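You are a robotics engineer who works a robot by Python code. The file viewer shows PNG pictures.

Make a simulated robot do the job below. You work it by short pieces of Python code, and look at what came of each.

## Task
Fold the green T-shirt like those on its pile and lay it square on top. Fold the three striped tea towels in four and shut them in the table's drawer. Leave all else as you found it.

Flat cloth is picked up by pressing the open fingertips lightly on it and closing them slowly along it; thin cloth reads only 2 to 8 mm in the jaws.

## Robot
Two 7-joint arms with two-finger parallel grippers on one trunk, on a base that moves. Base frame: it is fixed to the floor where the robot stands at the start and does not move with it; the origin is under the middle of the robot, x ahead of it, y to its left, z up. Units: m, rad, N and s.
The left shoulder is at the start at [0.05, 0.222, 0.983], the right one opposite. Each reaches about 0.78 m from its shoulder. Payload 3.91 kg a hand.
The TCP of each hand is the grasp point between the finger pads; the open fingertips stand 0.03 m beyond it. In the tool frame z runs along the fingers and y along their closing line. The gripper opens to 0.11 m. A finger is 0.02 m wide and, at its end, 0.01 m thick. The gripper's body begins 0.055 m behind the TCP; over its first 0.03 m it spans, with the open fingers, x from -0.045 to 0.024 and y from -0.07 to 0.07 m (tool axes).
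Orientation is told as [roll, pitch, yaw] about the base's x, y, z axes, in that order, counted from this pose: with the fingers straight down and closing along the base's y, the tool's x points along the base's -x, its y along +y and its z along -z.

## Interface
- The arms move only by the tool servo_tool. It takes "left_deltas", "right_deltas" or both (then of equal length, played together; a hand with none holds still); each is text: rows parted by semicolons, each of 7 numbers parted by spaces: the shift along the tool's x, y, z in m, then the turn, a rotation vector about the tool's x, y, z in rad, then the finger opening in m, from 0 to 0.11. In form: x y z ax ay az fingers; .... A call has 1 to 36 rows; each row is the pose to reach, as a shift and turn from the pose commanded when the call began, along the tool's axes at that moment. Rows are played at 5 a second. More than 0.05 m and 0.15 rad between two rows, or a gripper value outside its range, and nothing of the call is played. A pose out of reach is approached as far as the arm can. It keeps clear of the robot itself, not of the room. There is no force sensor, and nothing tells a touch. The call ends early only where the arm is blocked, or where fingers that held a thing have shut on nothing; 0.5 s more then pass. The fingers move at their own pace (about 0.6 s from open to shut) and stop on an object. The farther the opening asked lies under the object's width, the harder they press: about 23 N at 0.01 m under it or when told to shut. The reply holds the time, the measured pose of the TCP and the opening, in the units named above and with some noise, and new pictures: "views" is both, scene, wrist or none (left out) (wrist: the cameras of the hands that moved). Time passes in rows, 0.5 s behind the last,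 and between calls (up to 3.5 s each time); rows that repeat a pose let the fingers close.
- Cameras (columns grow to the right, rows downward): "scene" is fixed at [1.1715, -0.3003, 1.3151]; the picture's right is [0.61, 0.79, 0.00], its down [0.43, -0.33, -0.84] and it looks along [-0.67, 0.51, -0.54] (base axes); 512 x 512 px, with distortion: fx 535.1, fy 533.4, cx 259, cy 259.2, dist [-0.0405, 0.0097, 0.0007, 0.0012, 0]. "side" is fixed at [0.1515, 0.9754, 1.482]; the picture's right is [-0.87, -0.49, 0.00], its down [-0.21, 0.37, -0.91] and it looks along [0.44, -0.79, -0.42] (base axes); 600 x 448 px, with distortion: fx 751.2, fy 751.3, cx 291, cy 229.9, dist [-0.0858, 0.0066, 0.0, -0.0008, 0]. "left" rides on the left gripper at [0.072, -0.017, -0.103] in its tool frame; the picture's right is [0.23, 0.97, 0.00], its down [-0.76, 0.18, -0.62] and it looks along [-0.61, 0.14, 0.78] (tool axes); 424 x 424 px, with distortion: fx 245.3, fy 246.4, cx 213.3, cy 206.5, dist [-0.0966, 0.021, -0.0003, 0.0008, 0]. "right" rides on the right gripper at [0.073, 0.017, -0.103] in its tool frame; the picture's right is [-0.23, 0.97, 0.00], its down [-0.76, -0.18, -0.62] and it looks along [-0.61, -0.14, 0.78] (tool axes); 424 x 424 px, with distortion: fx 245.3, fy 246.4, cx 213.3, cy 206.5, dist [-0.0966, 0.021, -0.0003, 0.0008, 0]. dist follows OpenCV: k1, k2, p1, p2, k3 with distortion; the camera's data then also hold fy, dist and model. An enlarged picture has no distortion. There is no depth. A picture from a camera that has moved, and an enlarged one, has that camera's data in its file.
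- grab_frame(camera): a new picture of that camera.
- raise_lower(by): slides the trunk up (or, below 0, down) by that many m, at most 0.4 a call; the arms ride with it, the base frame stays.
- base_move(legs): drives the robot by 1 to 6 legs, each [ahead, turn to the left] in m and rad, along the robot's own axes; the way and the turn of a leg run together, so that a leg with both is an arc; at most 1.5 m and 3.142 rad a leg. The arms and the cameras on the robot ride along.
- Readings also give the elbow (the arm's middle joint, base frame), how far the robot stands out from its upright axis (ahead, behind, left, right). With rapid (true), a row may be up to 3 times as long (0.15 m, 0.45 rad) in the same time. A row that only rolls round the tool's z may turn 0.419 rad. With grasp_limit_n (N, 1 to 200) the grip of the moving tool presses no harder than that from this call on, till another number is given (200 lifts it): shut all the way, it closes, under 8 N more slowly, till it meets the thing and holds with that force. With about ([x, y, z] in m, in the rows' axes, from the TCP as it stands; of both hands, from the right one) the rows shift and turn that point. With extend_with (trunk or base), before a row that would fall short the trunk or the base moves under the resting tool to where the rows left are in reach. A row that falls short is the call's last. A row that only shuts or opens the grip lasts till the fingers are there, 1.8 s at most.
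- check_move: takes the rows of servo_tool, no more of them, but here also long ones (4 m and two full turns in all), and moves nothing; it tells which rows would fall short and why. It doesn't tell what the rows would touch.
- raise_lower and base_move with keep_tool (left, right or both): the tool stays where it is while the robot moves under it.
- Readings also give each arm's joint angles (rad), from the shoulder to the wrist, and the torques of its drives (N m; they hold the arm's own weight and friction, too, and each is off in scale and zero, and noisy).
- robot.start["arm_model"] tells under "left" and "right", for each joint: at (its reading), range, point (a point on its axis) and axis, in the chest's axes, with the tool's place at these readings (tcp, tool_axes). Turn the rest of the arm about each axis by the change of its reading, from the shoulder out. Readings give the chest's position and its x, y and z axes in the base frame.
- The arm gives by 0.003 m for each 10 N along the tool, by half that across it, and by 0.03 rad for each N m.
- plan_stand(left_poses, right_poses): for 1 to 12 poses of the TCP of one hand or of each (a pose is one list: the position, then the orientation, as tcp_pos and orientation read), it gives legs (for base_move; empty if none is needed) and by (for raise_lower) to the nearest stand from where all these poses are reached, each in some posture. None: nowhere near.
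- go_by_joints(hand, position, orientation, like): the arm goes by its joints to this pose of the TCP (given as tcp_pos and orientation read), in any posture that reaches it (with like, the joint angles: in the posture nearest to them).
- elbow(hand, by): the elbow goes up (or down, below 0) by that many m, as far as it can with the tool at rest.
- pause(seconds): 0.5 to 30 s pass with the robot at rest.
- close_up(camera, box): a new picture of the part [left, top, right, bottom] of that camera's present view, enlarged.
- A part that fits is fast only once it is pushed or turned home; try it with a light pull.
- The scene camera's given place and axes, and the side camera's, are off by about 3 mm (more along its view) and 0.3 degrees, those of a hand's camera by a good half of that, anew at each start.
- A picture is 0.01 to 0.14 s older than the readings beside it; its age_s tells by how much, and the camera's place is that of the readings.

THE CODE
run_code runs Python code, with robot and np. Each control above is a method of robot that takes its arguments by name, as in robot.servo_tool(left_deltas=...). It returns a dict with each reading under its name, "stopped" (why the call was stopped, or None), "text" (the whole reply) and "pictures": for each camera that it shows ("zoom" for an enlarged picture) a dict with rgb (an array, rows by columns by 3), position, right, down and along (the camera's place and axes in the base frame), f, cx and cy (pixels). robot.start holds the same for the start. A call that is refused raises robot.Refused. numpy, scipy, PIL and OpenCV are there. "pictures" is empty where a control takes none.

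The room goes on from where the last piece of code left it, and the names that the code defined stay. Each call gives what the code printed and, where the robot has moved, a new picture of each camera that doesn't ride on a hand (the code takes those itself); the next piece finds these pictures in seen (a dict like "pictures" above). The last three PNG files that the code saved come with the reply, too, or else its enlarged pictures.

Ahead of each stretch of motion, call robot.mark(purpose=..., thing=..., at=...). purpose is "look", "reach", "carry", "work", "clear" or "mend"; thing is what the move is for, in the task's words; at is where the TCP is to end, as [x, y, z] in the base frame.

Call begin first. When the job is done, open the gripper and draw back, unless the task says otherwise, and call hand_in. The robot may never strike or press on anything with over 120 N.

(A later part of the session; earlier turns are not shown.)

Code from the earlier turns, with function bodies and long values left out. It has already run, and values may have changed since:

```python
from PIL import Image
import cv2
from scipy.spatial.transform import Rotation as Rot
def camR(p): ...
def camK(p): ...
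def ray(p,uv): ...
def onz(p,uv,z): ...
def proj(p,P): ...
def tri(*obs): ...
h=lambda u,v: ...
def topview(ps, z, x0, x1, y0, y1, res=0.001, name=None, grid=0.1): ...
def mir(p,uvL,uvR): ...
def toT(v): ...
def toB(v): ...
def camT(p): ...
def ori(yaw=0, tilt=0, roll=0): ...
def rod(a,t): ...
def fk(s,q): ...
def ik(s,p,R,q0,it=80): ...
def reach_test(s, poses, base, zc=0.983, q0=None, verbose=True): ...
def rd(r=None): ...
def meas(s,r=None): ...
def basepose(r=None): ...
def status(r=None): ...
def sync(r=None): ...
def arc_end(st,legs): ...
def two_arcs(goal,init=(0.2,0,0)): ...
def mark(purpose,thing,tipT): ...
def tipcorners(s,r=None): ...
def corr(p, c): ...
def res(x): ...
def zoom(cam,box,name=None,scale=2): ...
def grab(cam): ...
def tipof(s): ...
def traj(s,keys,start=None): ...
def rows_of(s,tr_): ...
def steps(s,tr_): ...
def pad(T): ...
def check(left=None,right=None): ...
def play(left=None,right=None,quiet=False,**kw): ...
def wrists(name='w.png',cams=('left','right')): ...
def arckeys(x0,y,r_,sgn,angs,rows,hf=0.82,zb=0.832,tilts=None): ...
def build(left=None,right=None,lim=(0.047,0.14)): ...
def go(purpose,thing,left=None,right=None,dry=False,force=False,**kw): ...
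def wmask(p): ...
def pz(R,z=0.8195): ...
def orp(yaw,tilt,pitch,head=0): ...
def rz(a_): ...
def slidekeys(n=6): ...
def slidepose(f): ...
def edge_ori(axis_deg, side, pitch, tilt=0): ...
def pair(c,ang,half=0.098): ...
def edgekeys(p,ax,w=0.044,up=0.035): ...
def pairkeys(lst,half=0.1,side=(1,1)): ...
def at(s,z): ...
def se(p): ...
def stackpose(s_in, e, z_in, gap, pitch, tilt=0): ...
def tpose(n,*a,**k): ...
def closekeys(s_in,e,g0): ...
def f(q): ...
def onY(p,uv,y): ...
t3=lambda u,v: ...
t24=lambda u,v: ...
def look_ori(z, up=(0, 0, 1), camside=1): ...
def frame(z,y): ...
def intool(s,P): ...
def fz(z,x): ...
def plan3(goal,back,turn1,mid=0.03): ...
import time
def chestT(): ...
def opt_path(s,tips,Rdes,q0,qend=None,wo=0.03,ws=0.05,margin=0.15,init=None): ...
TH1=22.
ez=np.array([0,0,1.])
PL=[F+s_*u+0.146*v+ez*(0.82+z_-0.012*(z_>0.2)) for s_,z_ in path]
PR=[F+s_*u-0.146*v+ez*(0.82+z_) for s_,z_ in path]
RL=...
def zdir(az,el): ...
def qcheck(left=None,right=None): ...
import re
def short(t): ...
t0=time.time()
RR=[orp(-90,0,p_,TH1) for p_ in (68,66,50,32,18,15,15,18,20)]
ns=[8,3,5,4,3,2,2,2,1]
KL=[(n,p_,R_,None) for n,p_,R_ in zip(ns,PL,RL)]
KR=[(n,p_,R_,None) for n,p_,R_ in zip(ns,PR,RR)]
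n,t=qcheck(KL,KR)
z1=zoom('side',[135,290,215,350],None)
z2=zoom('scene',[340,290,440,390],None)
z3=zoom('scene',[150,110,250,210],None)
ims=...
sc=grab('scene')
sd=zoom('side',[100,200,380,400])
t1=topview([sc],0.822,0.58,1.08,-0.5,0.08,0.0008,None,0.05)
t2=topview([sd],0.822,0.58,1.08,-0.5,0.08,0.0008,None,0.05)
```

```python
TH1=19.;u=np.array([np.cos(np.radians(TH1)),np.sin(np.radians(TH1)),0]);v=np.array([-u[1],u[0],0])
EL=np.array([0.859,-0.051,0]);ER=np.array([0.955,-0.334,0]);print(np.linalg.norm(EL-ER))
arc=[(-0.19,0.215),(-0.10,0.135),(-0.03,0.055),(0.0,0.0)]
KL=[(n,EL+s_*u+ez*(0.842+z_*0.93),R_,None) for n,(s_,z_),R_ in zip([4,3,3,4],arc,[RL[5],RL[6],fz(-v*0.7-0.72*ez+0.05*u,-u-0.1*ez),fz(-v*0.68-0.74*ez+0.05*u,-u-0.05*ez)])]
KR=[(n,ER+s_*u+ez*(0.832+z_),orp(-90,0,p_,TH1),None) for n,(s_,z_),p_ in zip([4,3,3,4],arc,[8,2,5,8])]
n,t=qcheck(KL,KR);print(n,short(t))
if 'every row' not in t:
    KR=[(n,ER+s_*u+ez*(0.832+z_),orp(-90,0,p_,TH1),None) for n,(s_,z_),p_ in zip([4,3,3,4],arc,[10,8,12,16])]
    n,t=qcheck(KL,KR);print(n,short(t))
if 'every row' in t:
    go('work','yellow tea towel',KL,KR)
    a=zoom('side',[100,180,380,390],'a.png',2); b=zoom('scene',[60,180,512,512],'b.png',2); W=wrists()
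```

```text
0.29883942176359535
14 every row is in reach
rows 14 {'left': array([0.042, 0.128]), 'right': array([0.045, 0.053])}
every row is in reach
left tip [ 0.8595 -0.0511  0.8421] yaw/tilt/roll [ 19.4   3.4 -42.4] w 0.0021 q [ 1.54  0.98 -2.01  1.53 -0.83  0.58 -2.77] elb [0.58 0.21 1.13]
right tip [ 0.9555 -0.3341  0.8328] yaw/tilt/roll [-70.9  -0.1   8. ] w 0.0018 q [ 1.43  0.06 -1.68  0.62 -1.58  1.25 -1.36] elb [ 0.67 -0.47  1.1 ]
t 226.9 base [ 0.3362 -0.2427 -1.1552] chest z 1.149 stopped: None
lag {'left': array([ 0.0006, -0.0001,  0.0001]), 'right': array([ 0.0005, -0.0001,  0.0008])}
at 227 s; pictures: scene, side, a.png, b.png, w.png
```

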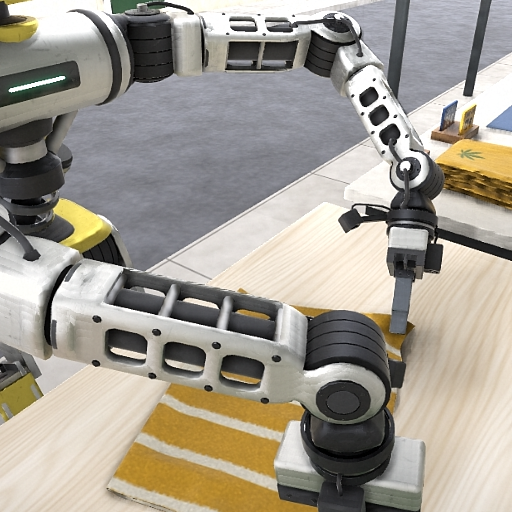

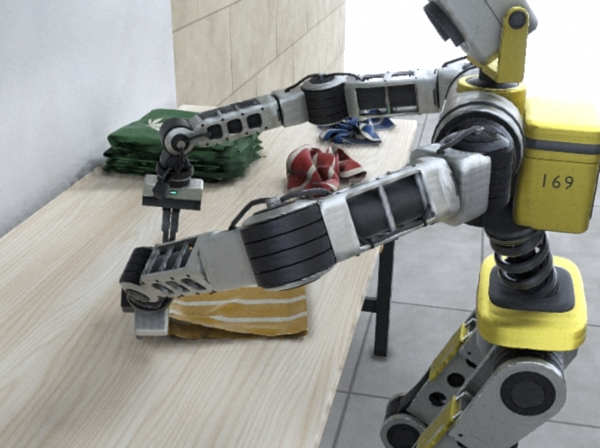

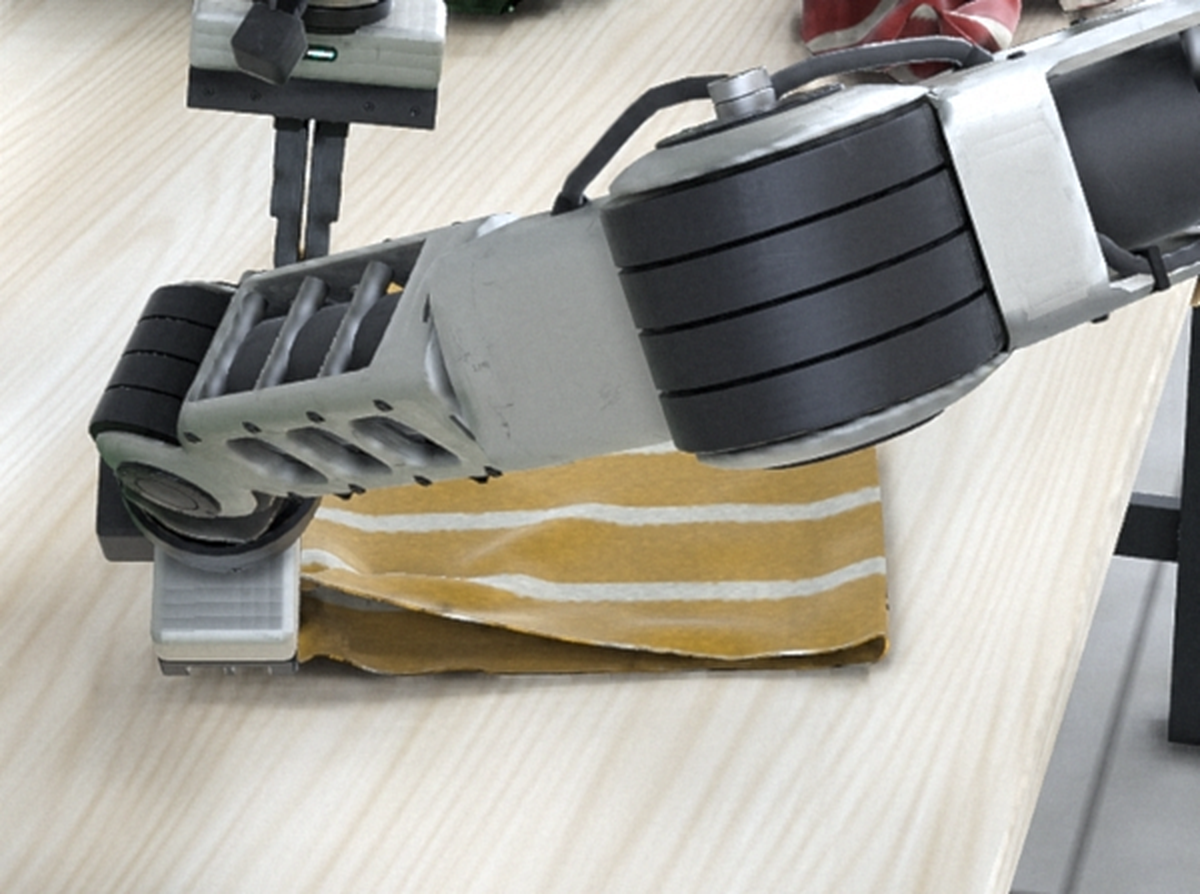

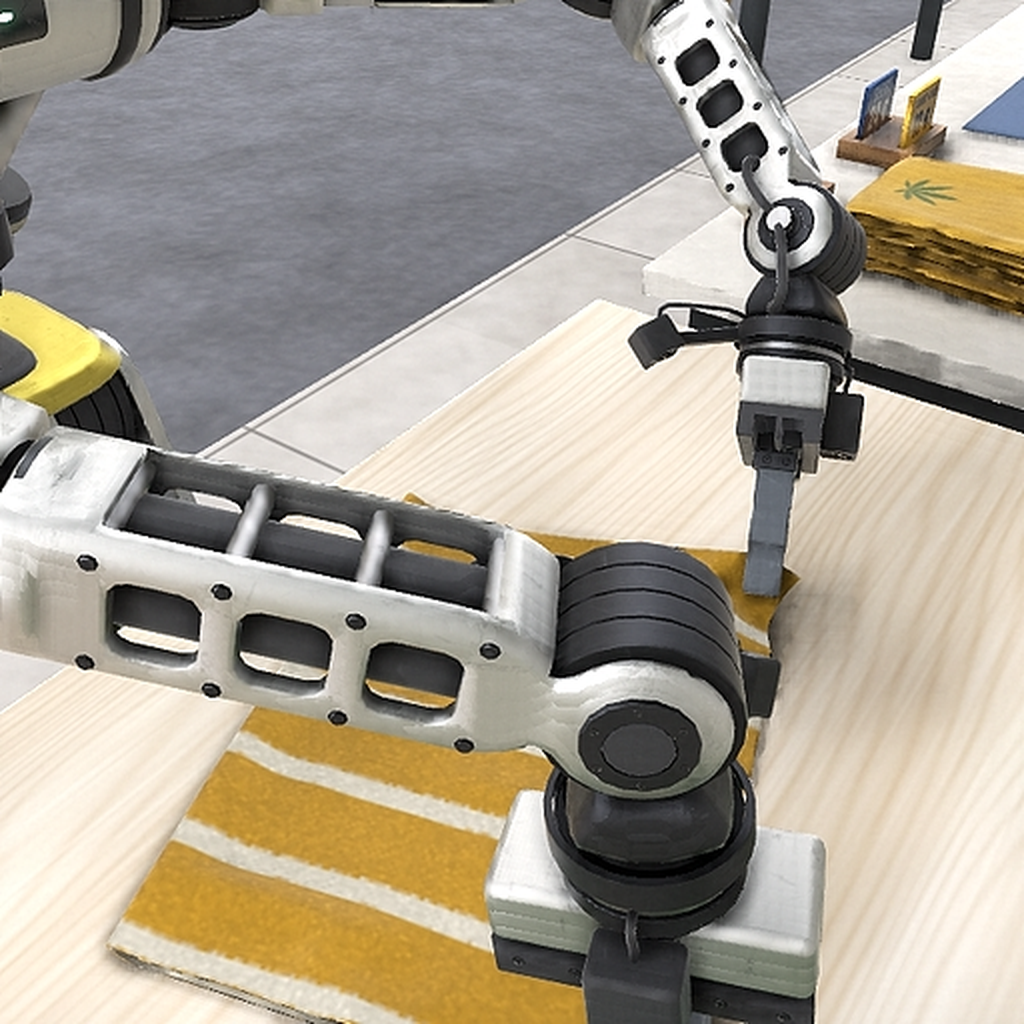

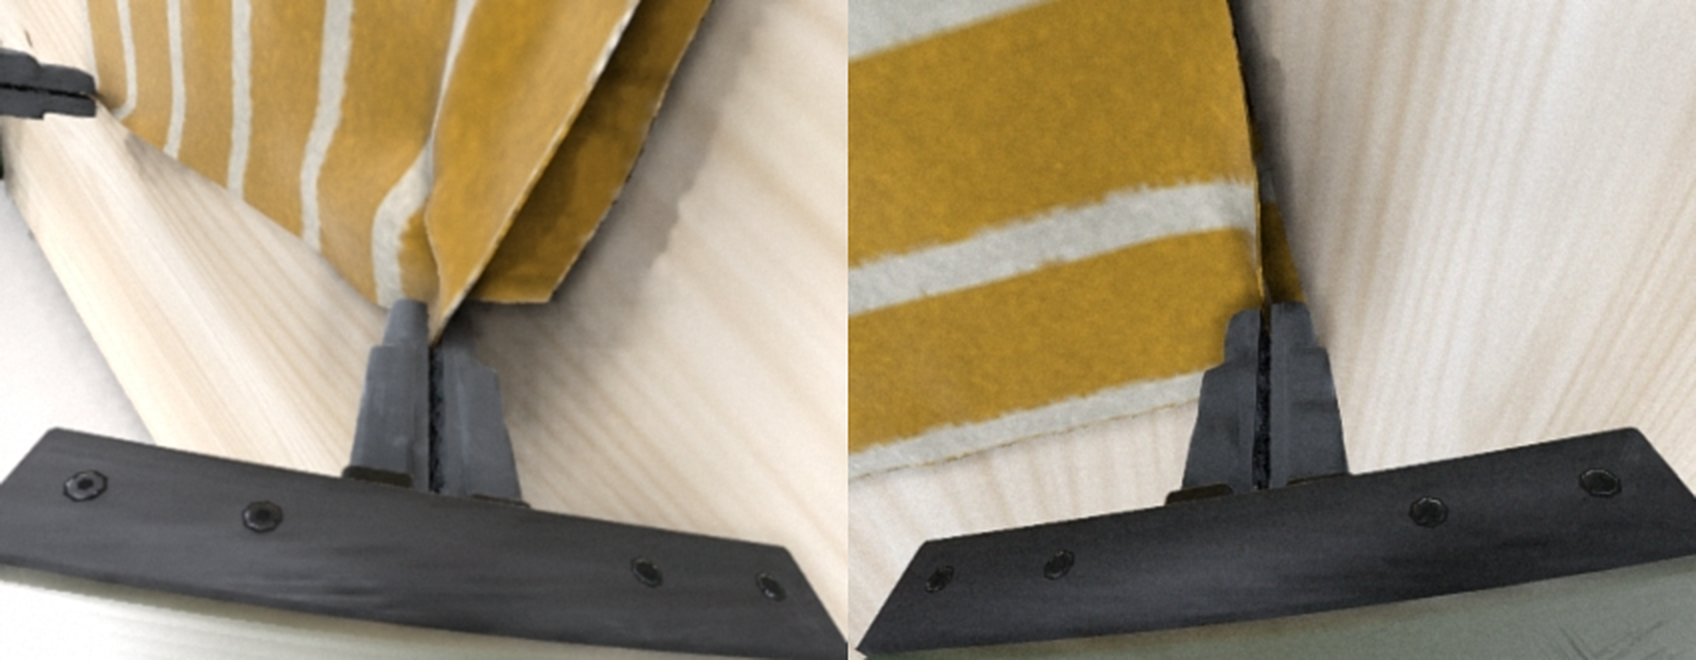

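```python
for p_ in W: p_['mask']=wmask(p_) if not isinstance(wmask(p_),dict) else wmask(p_)['mask']
sd=zoom('side',[100,200,380,400])
t1=topview([W[0]],0.824,0.56,1.04,-0.5,0.05,0.0008,None,0.05);t2=topview([sd,W[1]],0.824,0.56,1.04,-0.5,0.05,0.0008,None,0.05)
Image.fromarray(np.hstack([t1,t2])).save('b.png')
def Rz(d): return Rot.from_euler('z',d,degrees=True).as_matrix()
def vcheck(base,left=None,right=None,zc=None):
    # poses (tip,R) in T for a virtual base (X,Y,hd); checked from the present posture
    b=basepose();Rm=Rz(b[2]-base[2]);dz=0 if zc is None else rd()['chest position'][2]-zc
    f=lambda L:[(Rm@(np.array(t)-[base[0],base[1],0])+[b[0],b[1],dz],Rm@R,0.03) for t,R in L]
    r=robot.check_move(**{s+'_deltas':rows_of(s,f(L)) for s,L in(('left',left),('right',right)) if L});return short(r['text'])
ax=-v;AX=TH1-90
pf=np.array([0.792,-0.046,0.82]);pn=np.array([0.64,-0.097,0.82])
def seq(p,yaw,tilt,p0=0,p1=-10):
    out=[]
    for s_,z_,pt in [(0,0.12,p0),(0,0.0,p0),(0.04,0.08,p0),(0.16,0.15,(p0+p1)/2),(0.27,0.08,p1),(0.31,0.01,p1)]:
        out.append((p+ax*s_+ez*z_,orp(yaw,tilt,pt,AX)))
    return out
for base in [(0.336,-0.243,-1),(0.336,-0.243,-20),(0.336,-0.243,-30),(0.38,-0.25,-15)]:
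  for yl,yr in [(90,90),(270,-90),(270,90)]:
    for tl,tr_ in [(0,0),(15,15),(15,0)]:
        L=seq(pf,yl,tl*(1 if yl==90 else -1));R_=seq(pn,yr,tr_*(1 if yr==90 else -1))
        print(base,yl,yr,tl,tr_,vcheck(base,L,R_)[:260])
```

```text
: the arm would meet the other arm; short by 0.104 m and 0.0 rad; no clear posture reaches the last pose from here; it does with the base 0.2 m ahead and 0.0 to the left; it does with the tool turned by [-0.105, -0.48
(0.336, -0.243, -1) 270 90 0 0 left hand would fall short: row 1..6 (row 1: joint 7 at its end; short by 0.102 m and 2.635 rad; no clear posture reaches the last pose from here; it does with the base 0.2 m ahead and 0.0 to the left; it does with the tool turned by [-0.105, -0.506, -0.07] ra
(0.336, -0.243, -1) 270 90 15 15 left hand would fall short: row 6 (row 6: joint 2 at its end; short by 0.041 m and 0.0 rad; no clear posture reaches the last pose from here; it does with the base 0.2 m ahead and 0.0 to the left; it does with the tool turned by [-0.105, -0.489, -0.157] rad ab
(0.336, -0.243, -1) 270 90 15 0 left hand would fall short: row 6 (row 6: joint 2 at its end; short by 0.041 m and 0.0 rad; no clear posture reaches the last pose from here; it does with the base 0.2 m ahead and 0.0 to the left; it does with the tool turned by [-0.105, -0.489, -0.157] rad ab
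(0.336, -0.243, -20) 90 90 0 0 right hand would fall short: row 1..3 (row 1: joint 2 at its end; short by 0.059 m and 0.209 rad; another posture of the arm reaches the last pose)
(0.336, -0.243, -20) 90 90 15 15 right hand would fall short: row 1..3 (row 1: joint 2 at its end; short by 0.033 m and 0.122 rad; another posture of the arm reaches the last pose)
(0.336, -0.243, -20) 90 90 15 0 right hand would fall short: row 1..3 (row 1: joint 2 at its end; short by 0.059 m and 0.209 rad; another posture of the arm reaches the last pose)
(0.336, -0.243, -20) 270 -90 0 0 left hand would fall short: row 1..6 (row 1: joint 7 at its end; short by 0.181 m and 2.339 rad; another posture of the arm reaches the last pose) | right hand would fall short: row 1..3 (row 1: joint 2 at its end; short by 0.065 m and 0.157 rad; another postu
(0.336, -0.243, -20) 270 -90 15 15 left hand would fall short: row 1..6 (row 1: joint 7 at its end; short by 0.177 m and 2.356 rad; another posture of the arm reaches the last pose) | right hand would fall short: row 1..3 (row 1: joint 2 at its end; short by 0.031 m and 0.087 rad; another postu
(0.336, -0.243, -20) 270 -90 15 0 left hand would fall short: row 1..6 (row 1: joint 7 at its end; short by 0.177 m and 2.356 rad; another posture of the arm reaches the last pose) | right hand would fall short: row 1..3 (row 1: joint 2 at its end; short by 0.065 m and 0.157 rad; another postu
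(0.336, -0.243, -20) 270 90 0 0 left hand would fall short: row 1..6 (row 1: joint 7 at its end; short by 0.181 m and 2.339 rad; another posture of the arm reaches the last pose) | right hand would fall short: row 1..3 (row 1: joint 2 at its end; short by 0.058 m and 0.209 rad; another postu
(0.336, -0.243, -20) 270 90 15 15 left hand would fall short: row 1..6 (row 1: joint 7 at its end; short by 0.177 m and 2.356 rad; another posture of the arm reaches the last pose) | right hand would fall short: row 1..3 (row 1: joint 2 at its end; short by 0.033 m and 0.122 rad; another postu
(0.336, -0.243, -20) 270 90 15 0 left hand would fall short: row 1..6 (row 1: joint 7 at its end; short by 0.177 m and 2.356 rad; another posture of the arm reaches the last pose) | right hand would fall short: row 1..3 (row 1: joint 2 at its end; short by 0.059 m and 0.227 rad; another postu
(0.336, -0.243, -30) 90 90 0 0 right hand would fall short: row 1..4 (row 1: joint 2 at its end; short by 0.114 m and 0.419 rad; another posture of the arm reaches the last pose)
(0.336, -0.243, -30) 90 90 15 15 right hand would fall short: row 1..3 (row 1: joint 2 at its end; short by 0.086 m and 0.314 rad; another posture of the arm reaches the last pose)
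(0.336, -0.243, -30) 90 90 15 0 right hand would fall short: row 1..4 (row 1: joint 2 at its end; short by 0.114 m and 0.419 rad; another posture of the arm reaches the last pose)
(0.336, -0.243, -30) 270 -90 0 0 left hand would fall short: row 1..6 (row 1: joint 7 at its end; short by 0.241 m and 2.164 rad; another posture of the arm reaches the last pose) | right hand would fall short: row 1..4 (row 1: joint 2 at its end; short by 0.124 m and 0.227 rad; another postu
(0.336, -0.243, -30) 270 -90 15 15 left hand would fall short: row 1..6 (row 1: joint 7 at its end; short by 0.235 m and 2.182 rad; another posture of the arm reaches the last pose) | right hand would fall short: row 1..3 (row 1: joint 2 at its end; short by 0.082 m and 0.157 rad; another postu
(0.336, -0.243, -30) 270 -90 15 0 left hand would fall short: row 1..6 (row 1: joint 7 at its end; short by 0.235 m and 2.182 rad; another posture of the arm reaches the last pose) | right hand would fall short: row 1..4 (row 1: joint 2 at its end; short by 0.123 m and 0.227 rad; another postu
(0.336, -0.243, -30) 270 90 0 0 left hand would fall short: row 1..6 (row 1: joint 7 at its end; short by 0.241 m and 2.164 rad; another posture of the arm reaches the last pose) | right hand would fall short: row 1..4 (row 1: joint 2 at its end; short by 0.115 m and 0.419 rad; another postu
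(0.336, -0.243, -30) 270 90 15 15 left hand would fall short: row 1..6 (row 1: joint 7 at its end; short by 0.235 m and 2.182 rad; another posture of the arm reaches the last pose) | right hand would fall short: row 1..3 (row 1: joint 2 at its end; short by 0.086 m and 0.297 rad; another postu
(0.336, -0.243, -30) 270 90 15 0 left hand would fall short: row 1..6 (row 1: joint 7 at its end; short by 0.235 m and 2.182 rad; another posture of the arm reaches the last pose) | right hand would fall short: row 1..4 (row 1: joint 2 at its end; short by 0.114 m and 0.419 rad; another postu
(0.38, -0.25, -15) 90 90 0 0 right hand would fall short: row 1..3 (row 1: joint 2 at its end; short by 0.035 m and 0.122 rad; another posture of the arm reaches the last pose)
(0.38, -0.25, -15) 90 90 15 15 right hand would fall short: row 1..3 (row 1: joint 2 at its end; short by 0.022 m and 0.087 rad; another posture of the arm reaches the last pose)
(0.38, -0.25, -15) 90 90 15 0 right hand would fall short: row 1..3 (row 1: joint 2 at its end; short by 0.035 m and 0.122 rad; another posture of the arm reaches the last pose)
(0.38, -0.25, -15) 270 -90 0 0 left hand would fall short: row 1..6 (row 1: joint 7 at its end; short by 0.172 m and 2.391 rad; another posture of the arm reaches the last pose) | right hand would fall short: row 1..3 (row 1: joint 2 at its end; short by 0.036 m and 0.087 rad; another postu
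(0.38, -0.25, -15) 270 -90 15 15 left hand would fall short: row 1..6 (row 1: joint 7 at its end; short by 0.173 m and 2.409 rad; another posture of the arm reaches the last pose) | right hand would fall short: row 1..2 (row 1: joint 2 at its end; short by 0.021 m and 0.052 rad; another postu
(0.38, -0.25, -15) 270 -90 15 0 left hand would fall short: row 1..6 (row 1: joint 7 at its end; short by 0.173 m and 2.409 rad; another posture of the arm reaches the last pose) | right hand would fall short: row 1..3 (row 1: joint 2 at its end; short by 0.036 m and 0.087 rad; another postu
(0.38, -0.25, -15) 270 90 0 0 left hand would fall short: row 1..6 (row 1: joint 7 at its end; short by 0.172 m and 2.391 rad; another posture of the arm reaches the last pose) | right hand would fall short: row 1..3 (row 1: joint 2 at its end; short by 0.034 m and 0.122 rad; another postu
(0.38, -0.25, -15) 270 90 15 15 left hand would fall short: row 1..6 (row 1: joint 7 at its end; short by 0.173 m and 2.409 rad; another posture of the arm reaches the last pose) | right hand would fall short: row 1..3 (row 1: joint 2 at its end; short by 0.022 m and 0.07 rad; another postur
(0.38, -0.25, -15) 270 90 15 0 left hand would fall short: row 1..6 (row 1: joint 7 at its end; short by 0.173 m and 2.409 rad; another posture of the arm reaches the last pose) | right hand would fall short: row 1..3 (row 1: joint 2 at its end; short by 0.034 m and 0.122 rad; another postu
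at 227 s; pictures: scene, side, b.png
```

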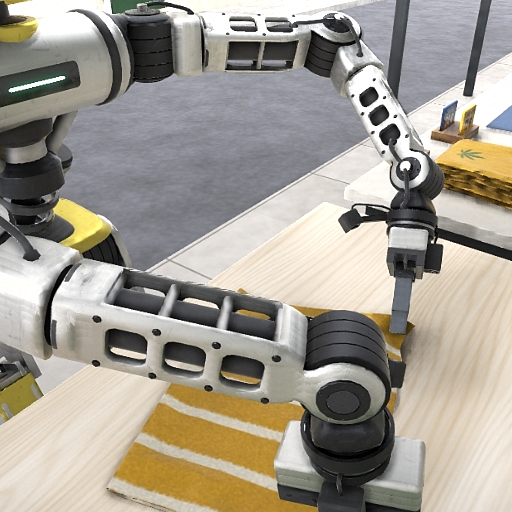

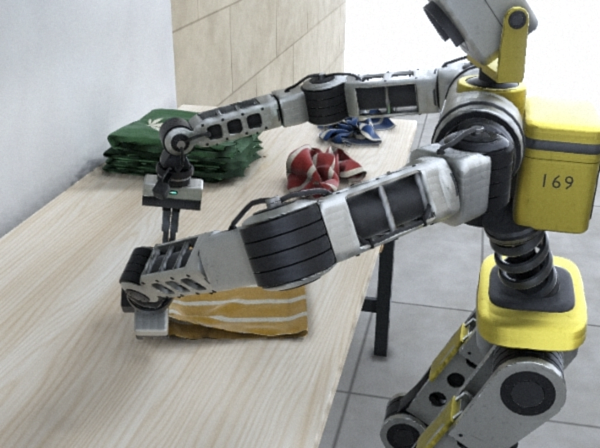

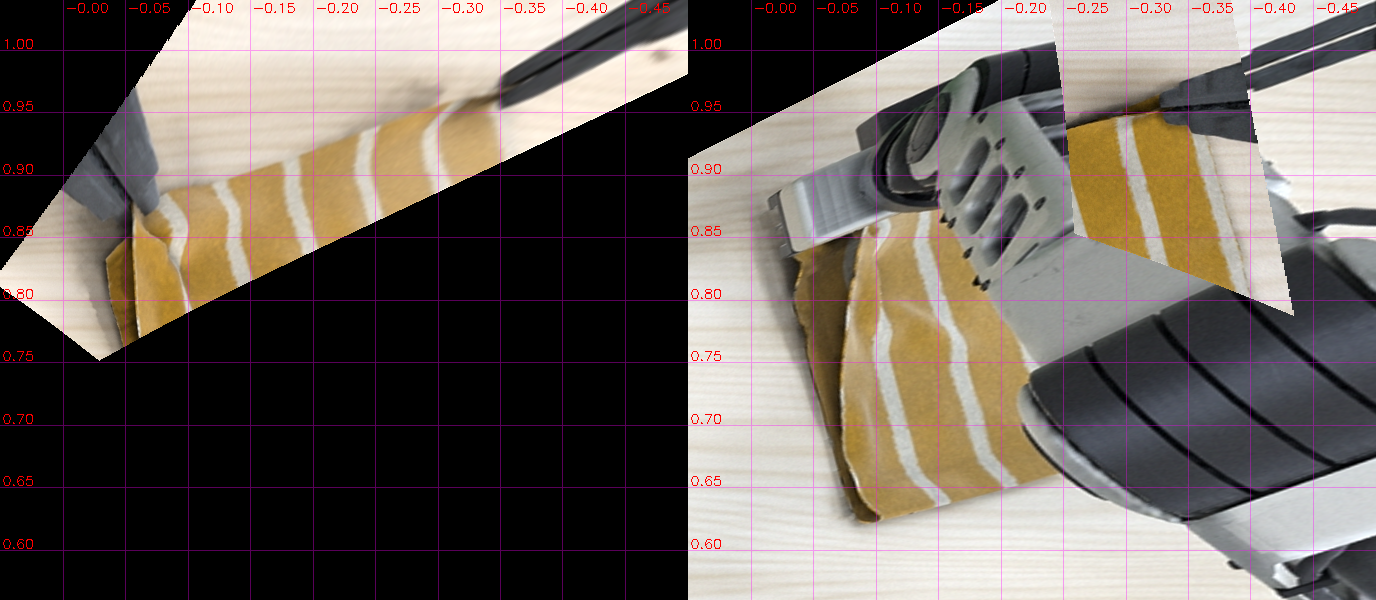

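```python
pf=np.array([0.80,-0.044,0.82]);pn=np.array([0.655,-0.092,0.82])
def brief(t): return re.sub(r'; (another posture|no clear posture)[^|]*','',t)
for base in [(0.336,-0.243,-1.15),(0.336,-0.243,-8),(0.39,-0.25,-8)]:
  for p1 in (0,12):
    for tl,tr_ in [(0,0),(0,15),(15,15),(15,30)]:
        L=seq(pf,90,tl,0,p1);R_=seq(pn,90,tr_,0,p1)
        print(base,p1,tl,tr_,brief(vcheck(base,L,R_))[:260])
```

```text
(0.336, -0.243, -1.15) 0 0 0 left hand would fall short: row 6 (row 6: joint 2 at its end; short by 0.046 m and 0.0 rad
(0.336, -0.243, -1.15) 0 0 15 left hand would fall short: row 6 (row 6: joint 2 at its end; short by 0.046 m and 0.0 rad
(0.336, -0.243, -1.15) 0 15 15 every row is in reach
(0.336, -0.243, -1.15) 0 15 30 every row is in reach
(0.336, -0.243, -1.15) 12 0 0 every row is in reach
(0.336, -0.243, -1.15) 12 0 15 every row is in reach
(0.336, -0.243, -1.15) 12 15 15 every row is in reach
(0.336, -0.243, -1.15) 12 15 30 every row is in reach
(0.336, -0.243, -8) 0 0 0 every row is in reach
(0.336, -0.243, -8) 0 0 15 every row is in reach
(0.336, -0.243, -8) 0 15 15 every row is in reach
(0.336, -0.243, -8) 0 15 30 every row is in reach
(0.336, -0.243, -8) 12 0 0 every row is in reach
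(0.336, -0.243, -8) 12 0 15 every row is in reach
(0.336, -0.243, -8) 12 15 15 every row is in reach
(0.336, -0.243, -8) 12 15 30 every row is in reach
(0.39, -0.25, -8) 0 0 0 every row is in reach
(0.39, -0.25, -8) 0 0 15 every row is in reach
(0.39, -0.25, -8) 0 15 15 every row is in reach
(0.39, -0.25, -8) 0 15 30 right hand would fall short: row 2..3 (row 2: the arm would meet the robot's body; short by 0.093 m and 0.0 rad
(0.39, -0.25, -8) 12 0 0 every row is in reach
(0.39, -0.25, -8) 12 0 15 every row is in reach
(0.39, -0.25, -8) 12 15 15 every row is in reach
(0.39, -0.25, -8) 12 15 30 right hand would fall short: row 2..3 (row 2: the arm would meet the robot's body; short by 0.093 m and 0.0 rad
at 227 s; pictures: scene, side
```

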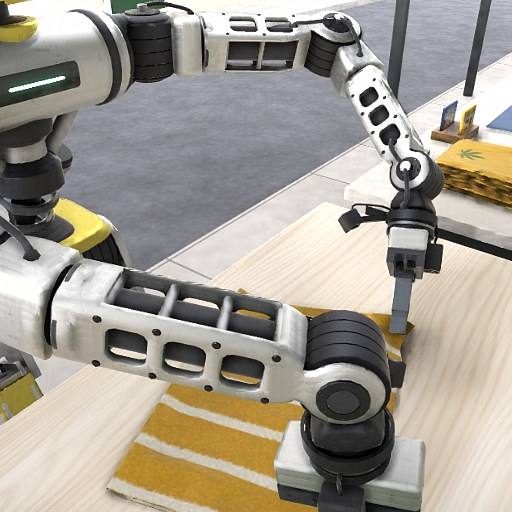

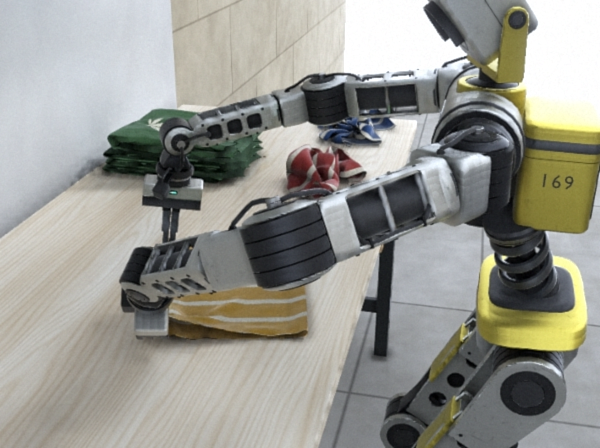

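```python
tl_=tipof('left');tr_=tipof('right')
Rp=orp(90,15,0,AX)
KL=[(2,tl_+ez*0.002,None,0.018),(3,tl_+0.045*v+ez*0.012,None,0.02),(3,tl_+0.06*v-0.02*u+ez*0.06,None,0.03),(7,pf+0.03*v+0.02*u+ez*0.13,Rp,0.044),(4,None,None,None)]
KR=[(2,tr_,None,0.018),(3,tr_+0.014*u+ez*0.006,orp(-90,0,14,TH1),0.02),(3,tr_+0.0*u+ez*0.07,orp(-85,0,14,TH1),0.03),(7,np.array([0.72,-0.22,0.96]),orp(50,12,0,AX),0.044),(4,pn-0.0*v+ez*0.12,Rp,None)]
n,t=qcheck(KL,KR);print(n,short(t))
if 'every row' in t:
    go('clear','yellow tea towel',KL,KR)
    a=zoom('side',[100,180,380,390],'a.png',2); W=wrists()
```

```text
22 every row is in reach
rows 22 {'left': array([0.022, 0.118]), 'right': array([0.043, 0.135])}
every row is in reach
left tip [ 0.8094 -0.0089  0.9502] yaw/tilt/roll [19.2 15.2 -0.2] w 0.0439 q [ 2.07  0.87 -2.15  1.93 -1.6   1.23 -1.76] elb [0.58 0.19 1.24]
right tip [ 0.6561 -0.092   0.9396] yaw/tilt/roll [19.2 15.2  0. ] w 0.0437 q [ 1.74 -0.22 -1.68  1.69 -1.69  1.41 -1.58] elb [ 0.66 -0.39  1.19]
t 232.6 base [ 0.3362 -0.2427 -1.1552] chest z 1.1486 stopped: None
lag {'left': array([0.0001, 0.0002, 0.0002]), 'right': array([ 0.001 , -0.    , -0.0004])}
at 233 s; pictures: scene, side, a.png, w.png
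```

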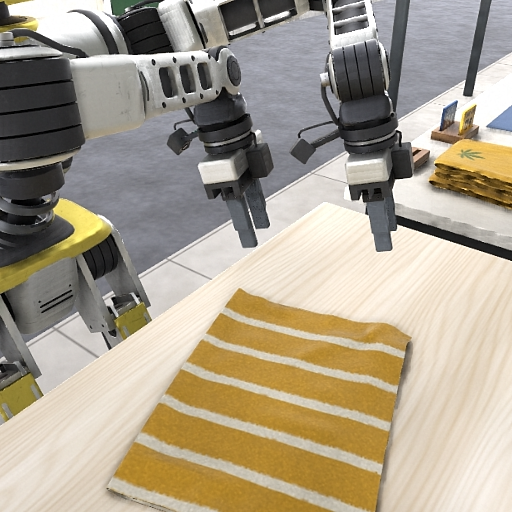

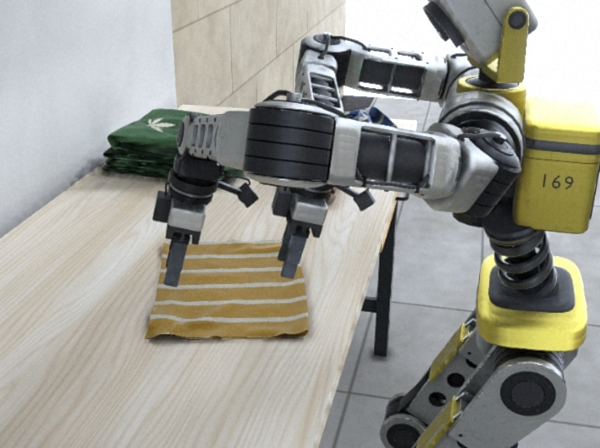

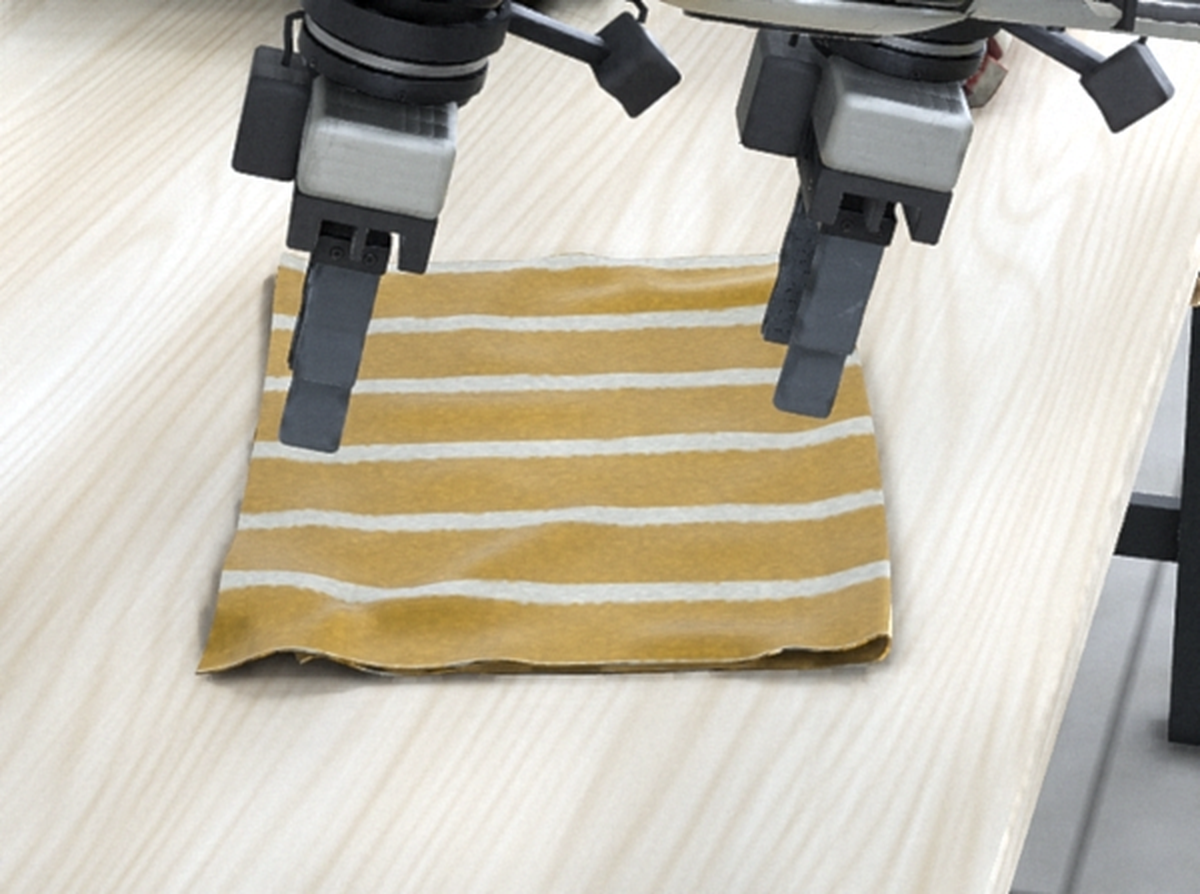

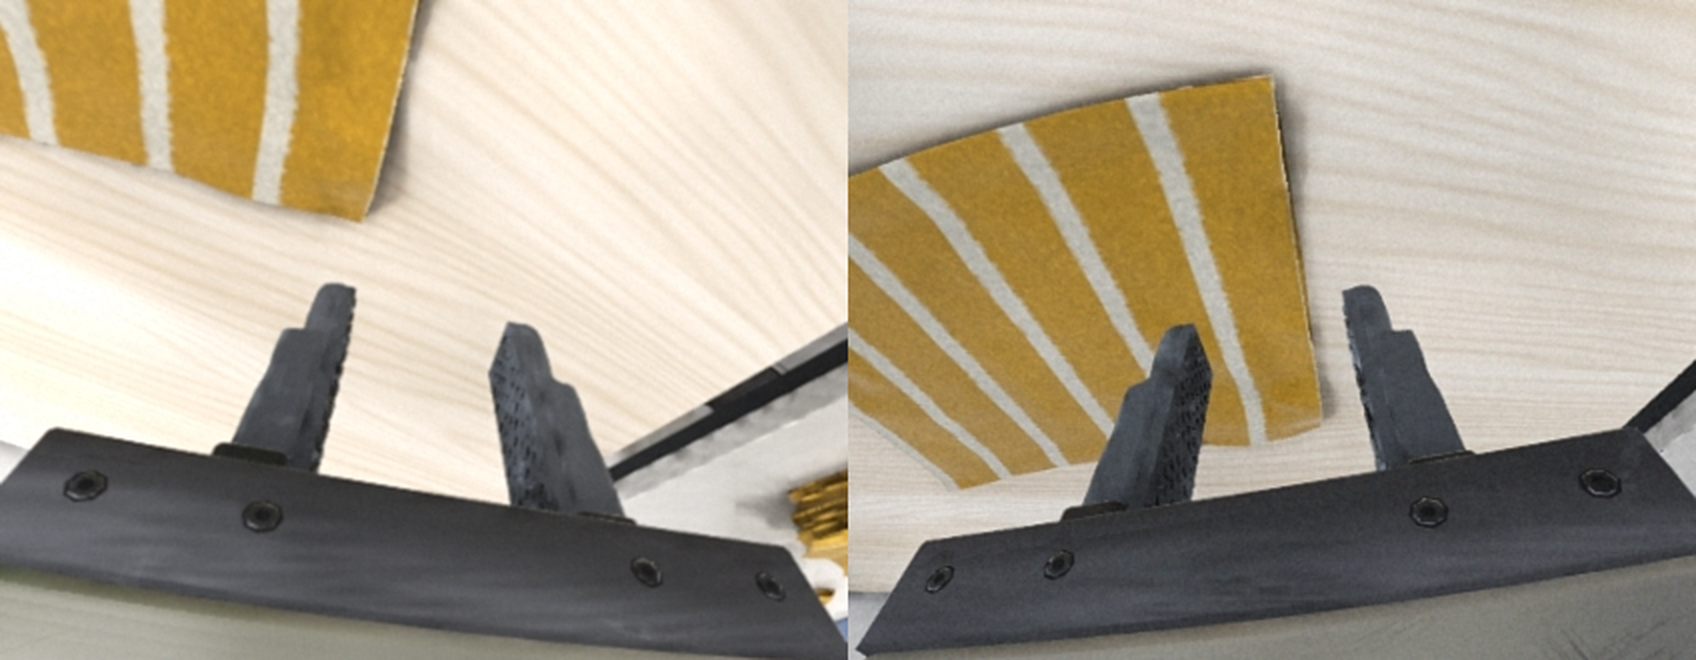

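```python
for p_ in W: p_['mask']=wmask(p_) if not isinstance(wmask(p_),dict) else wmask(p_)['mask']
sd=zoom('side',[100,200,380,400]);sc=grab('scene')
t1=topview([sd,sc],0.825,0.58,1.02,-0.48,0.03,0.0007,None,0.05);t2=topview([W[1],W[0]],0.825,0.58,1.02,-0.48,0.03,0.0007,None,0.05)
Image.fromarray(np.hstack([t1,t2])).save('b.png')
print('near-left',onz(W[1],h(1271-848,76),0.828),onz(sc,(241,289),0.828))
print('far-left',onz(W[0],h(362,220),0.821),onz(a,h(197,672),0.821))
print('far-right',onz(a,h(277,255),0.823),onz(W[1],h(960-848,489),0.823))
print('near-right',onz(sc,(107,488),0.824))
for uv in [(400,670),(500,674),(600,674),(700,673),(800,669),(870,664)]:print('edge',onz(a,h(*uv),0.821))
```

```text
near-left [ 0.6211 -0.0907  0.828 ] [ 0.6189 -0.084   0.828 ]
far-left [ 0.869  -0.0229  0.821 ] [ 0.8715 -0.0221  0.821 ]
far-right [ 0.9808 -0.3618  0.823 ] [ 0.984  -0.3496  0.823 ]
near-right [ 0.7233 -0.4309  0.824 ]
edge [ 0.7978 -0.0414  0.821 ]
edge [ 0.7603 -0.0477  0.821 ]
edge [ 0.7237 -0.0566  0.821 ]
edge [ 0.6874 -0.0661  0.821 ]
edge [ 0.6515 -0.0777  0.821 ]
edge [ 0.6267 -0.0872  0.821 ]
at 233 s; pictures: b.png
```

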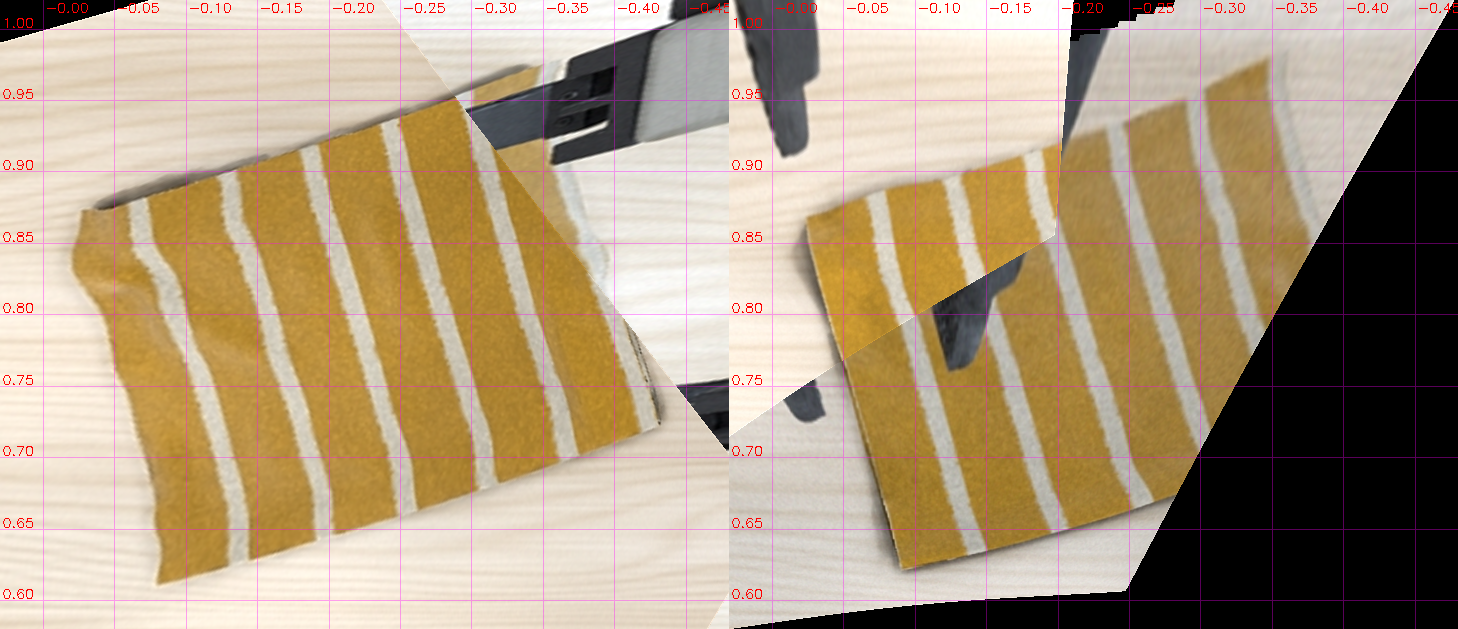

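```python
AX=-74.;ax=np.array([np.cos(np.radians(AX)),np.sin(np.radians(AX)),0]);uu=np.array([-ax[1],ax[0],0])
eL=np.array([0.813,-0.0375,0]);eR=np.array([0.654,-0.079,0])
RpL=orp(90,13,2.3,AX);RpR=orp(90,16,2.3,AX)
def pinchkeys(e,ax,R,w=0.044,off=0.008,z=0.8187,up=0.035,n0=4):
    p=np.array([e[0],e[1],0])+ax*(w/2-off)+ez*pz(R,z)
    return [(n0,p+ez*0.025,R,w),(3,p,None,w)]+edgekeys(p,ax,w,up)[1:]
KL=pinchkeys(eL,ax,RpL);KR=pinchkeys(eR,ax,RpR)
n,t=qcheck(KL,KR);print(n,short(t))
if 'every row' in t:
    go('reach','yellow tea towel',KL,KR)
    a=zoom('side',[130,240,330,390],'a.png',2); W=wrists()
```

```text
19 every row is in reach
rows 19 {'left': array([0.038, 0.022]), 'right': array([0.031, 0.02 ])}
every row is in reach
left tip [ 0.8221 -0.0692  0.8562] yaw/tilt/roll [16.8 12.8 -2.5] w 0.0107 q [ 1.75  0.69 -2.08  1.8  -1.76  1.08 -1.66] elb [0.63 0.15 1.19]
right tip [ 0.6641 -0.1106  0.8567] yaw/tilt/roll [16.7 15.9 -2.6] w 0.0055 q [ 1.62 -0.23 -1.88  1.67 -1.84  1.3  -1.47] elb [ 0.67 -0.38  1.16]
t 236.9 base [ 0.3362 -0.2427 -1.1552] chest z 1.1519 stopped: None
lag {'left': array([0.0001, 0.0001, 0.0002]), 'right': array([0.001 , 0.0003, 0.0002])}
at 237 s; pictures: scene, side, a.png, w.png
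```

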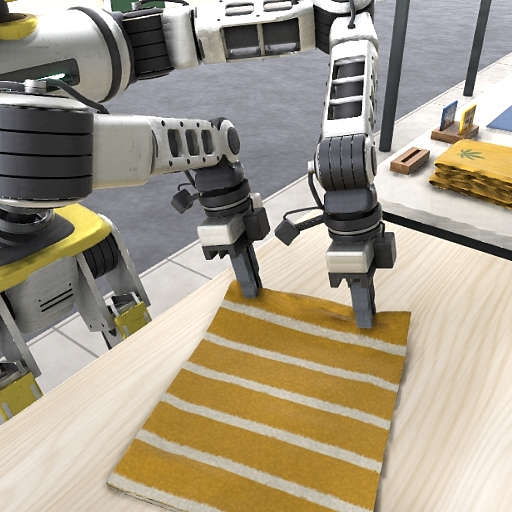

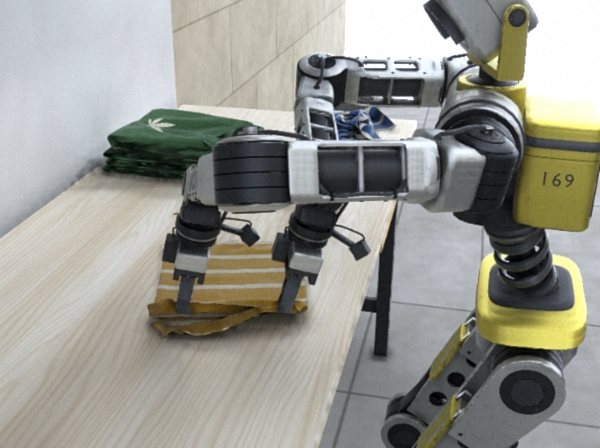

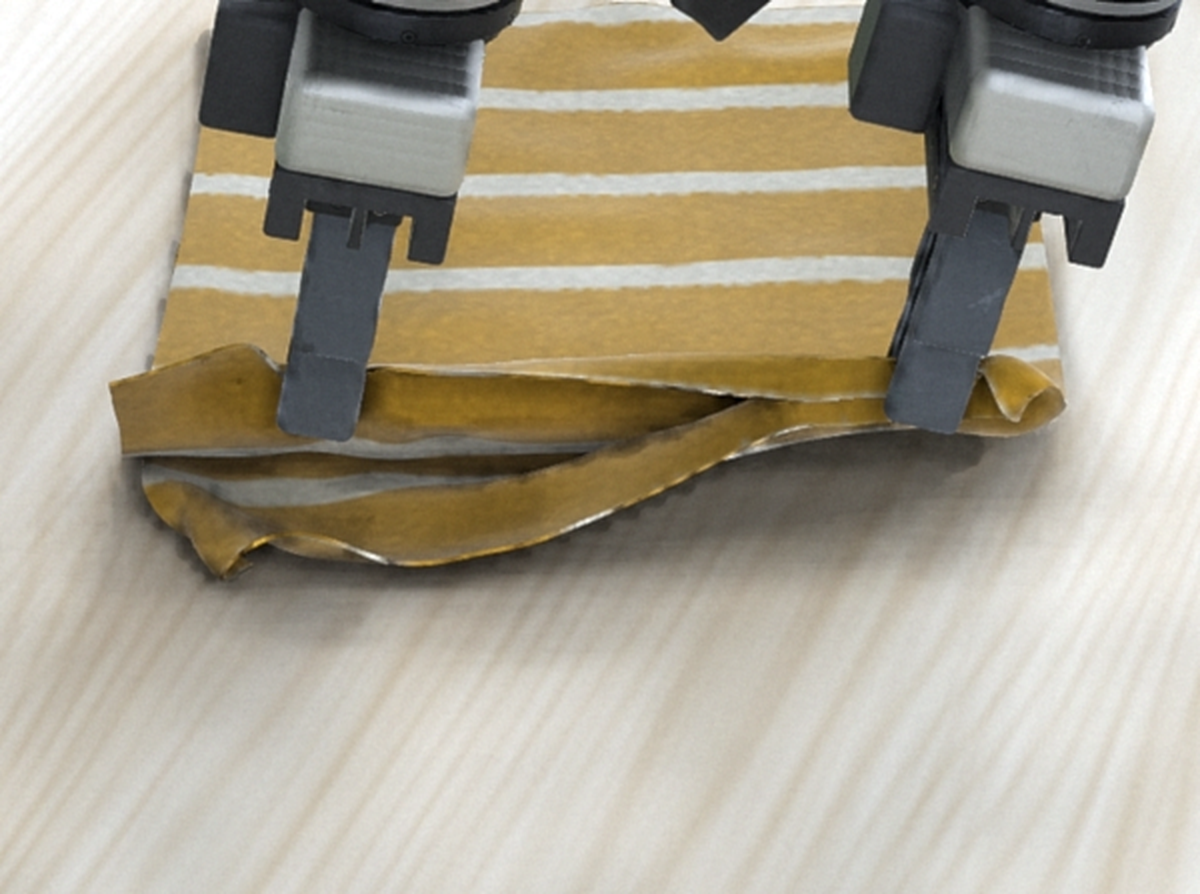

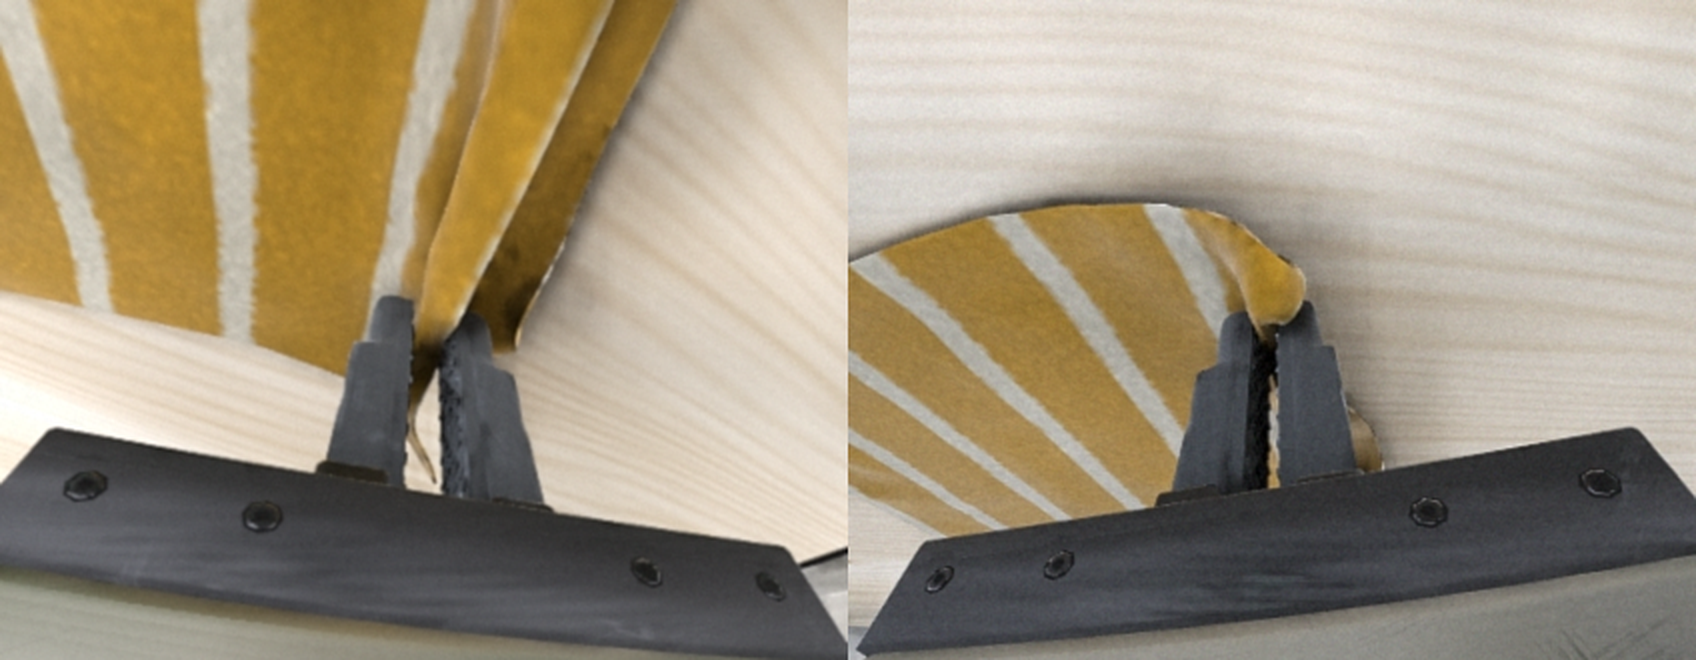

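```python
z1=zoom('side',[140,290,240,350],'a.png',2)
for uv in [(222,580),(260,540),(330,548),(380,565),(440,563),(500,550),(560,528),(620,508),(700,475)]:
    print(uv,np.round(onz(a,h(*uv),0.822),4),np.round(onz(a,h(*uv),0.83),4))
for uv in [(515,348),(525,310),(560,245),(610,125),(680,5)]:
    print('w',uv,np.round(onz(W[0],h(*uv),0.822),4),np.round(onz(W[0],h(*uv),0.83),4))
z2=zoom('left',[130,60,330,260],'b.png',2)
```

```text
(222, 580) [ 0.8385 -0.031   0.822 ] [ 0.8332 -0.0197  0.83  ]
(260, 540) [ 0.836  -0.0519  0.822 ] [ 0.8308 -0.0404  0.83  ]
(330, 548) [ 0.816  -0.0527  0.822 ] [ 0.811  -0.0411  0.83  ]
(380, 565) [ 0.7998 -0.048   0.822 ] [ 0.795  -0.0365  0.83  ]
(440, 563) [ 0.7843 -0.0527  0.822 ] [ 0.7797 -0.0412  0.83  ]
(500, 550) [ 0.7707 -0.0627  0.822 ] [ 0.7662 -0.051   0.83  ]
(560, 528) [ 0.7584 -0.077   0.822 ] [ 0.754  -0.0651  0.83  ]
(620, 508) [ 0.7455 -0.0906  0.822 ] [ 0.7413 -0.0786  0.83  ]
(700, 475) [ 0.729  -0.1122  0.822 ] [ 0.7251 -0.0999  0.83  ]
w (515, 348) [ 0.8372 -0.0241  0.822 ] [ 0.8313 -0.0287  0.83  ]
w (525, 310) [ 0.8199 -0.0324  0.822 ] [ 0.815  -0.0366  0.83  ]
w (560, 245) [ 0.7922 -0.0393  0.822 ] [ 0.7889 -0.0431  0.83  ]
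w (610, 125) [ 0.756  -0.0521  0.822 ] [ 0.7546 -0.0552  0.83  ]
w (680, 5) [ 0.727  -0.0575  0.822 ] [ 0.7272 -0.0603  0.83  ]
at 237 s; pictures: a.png, b.png
```

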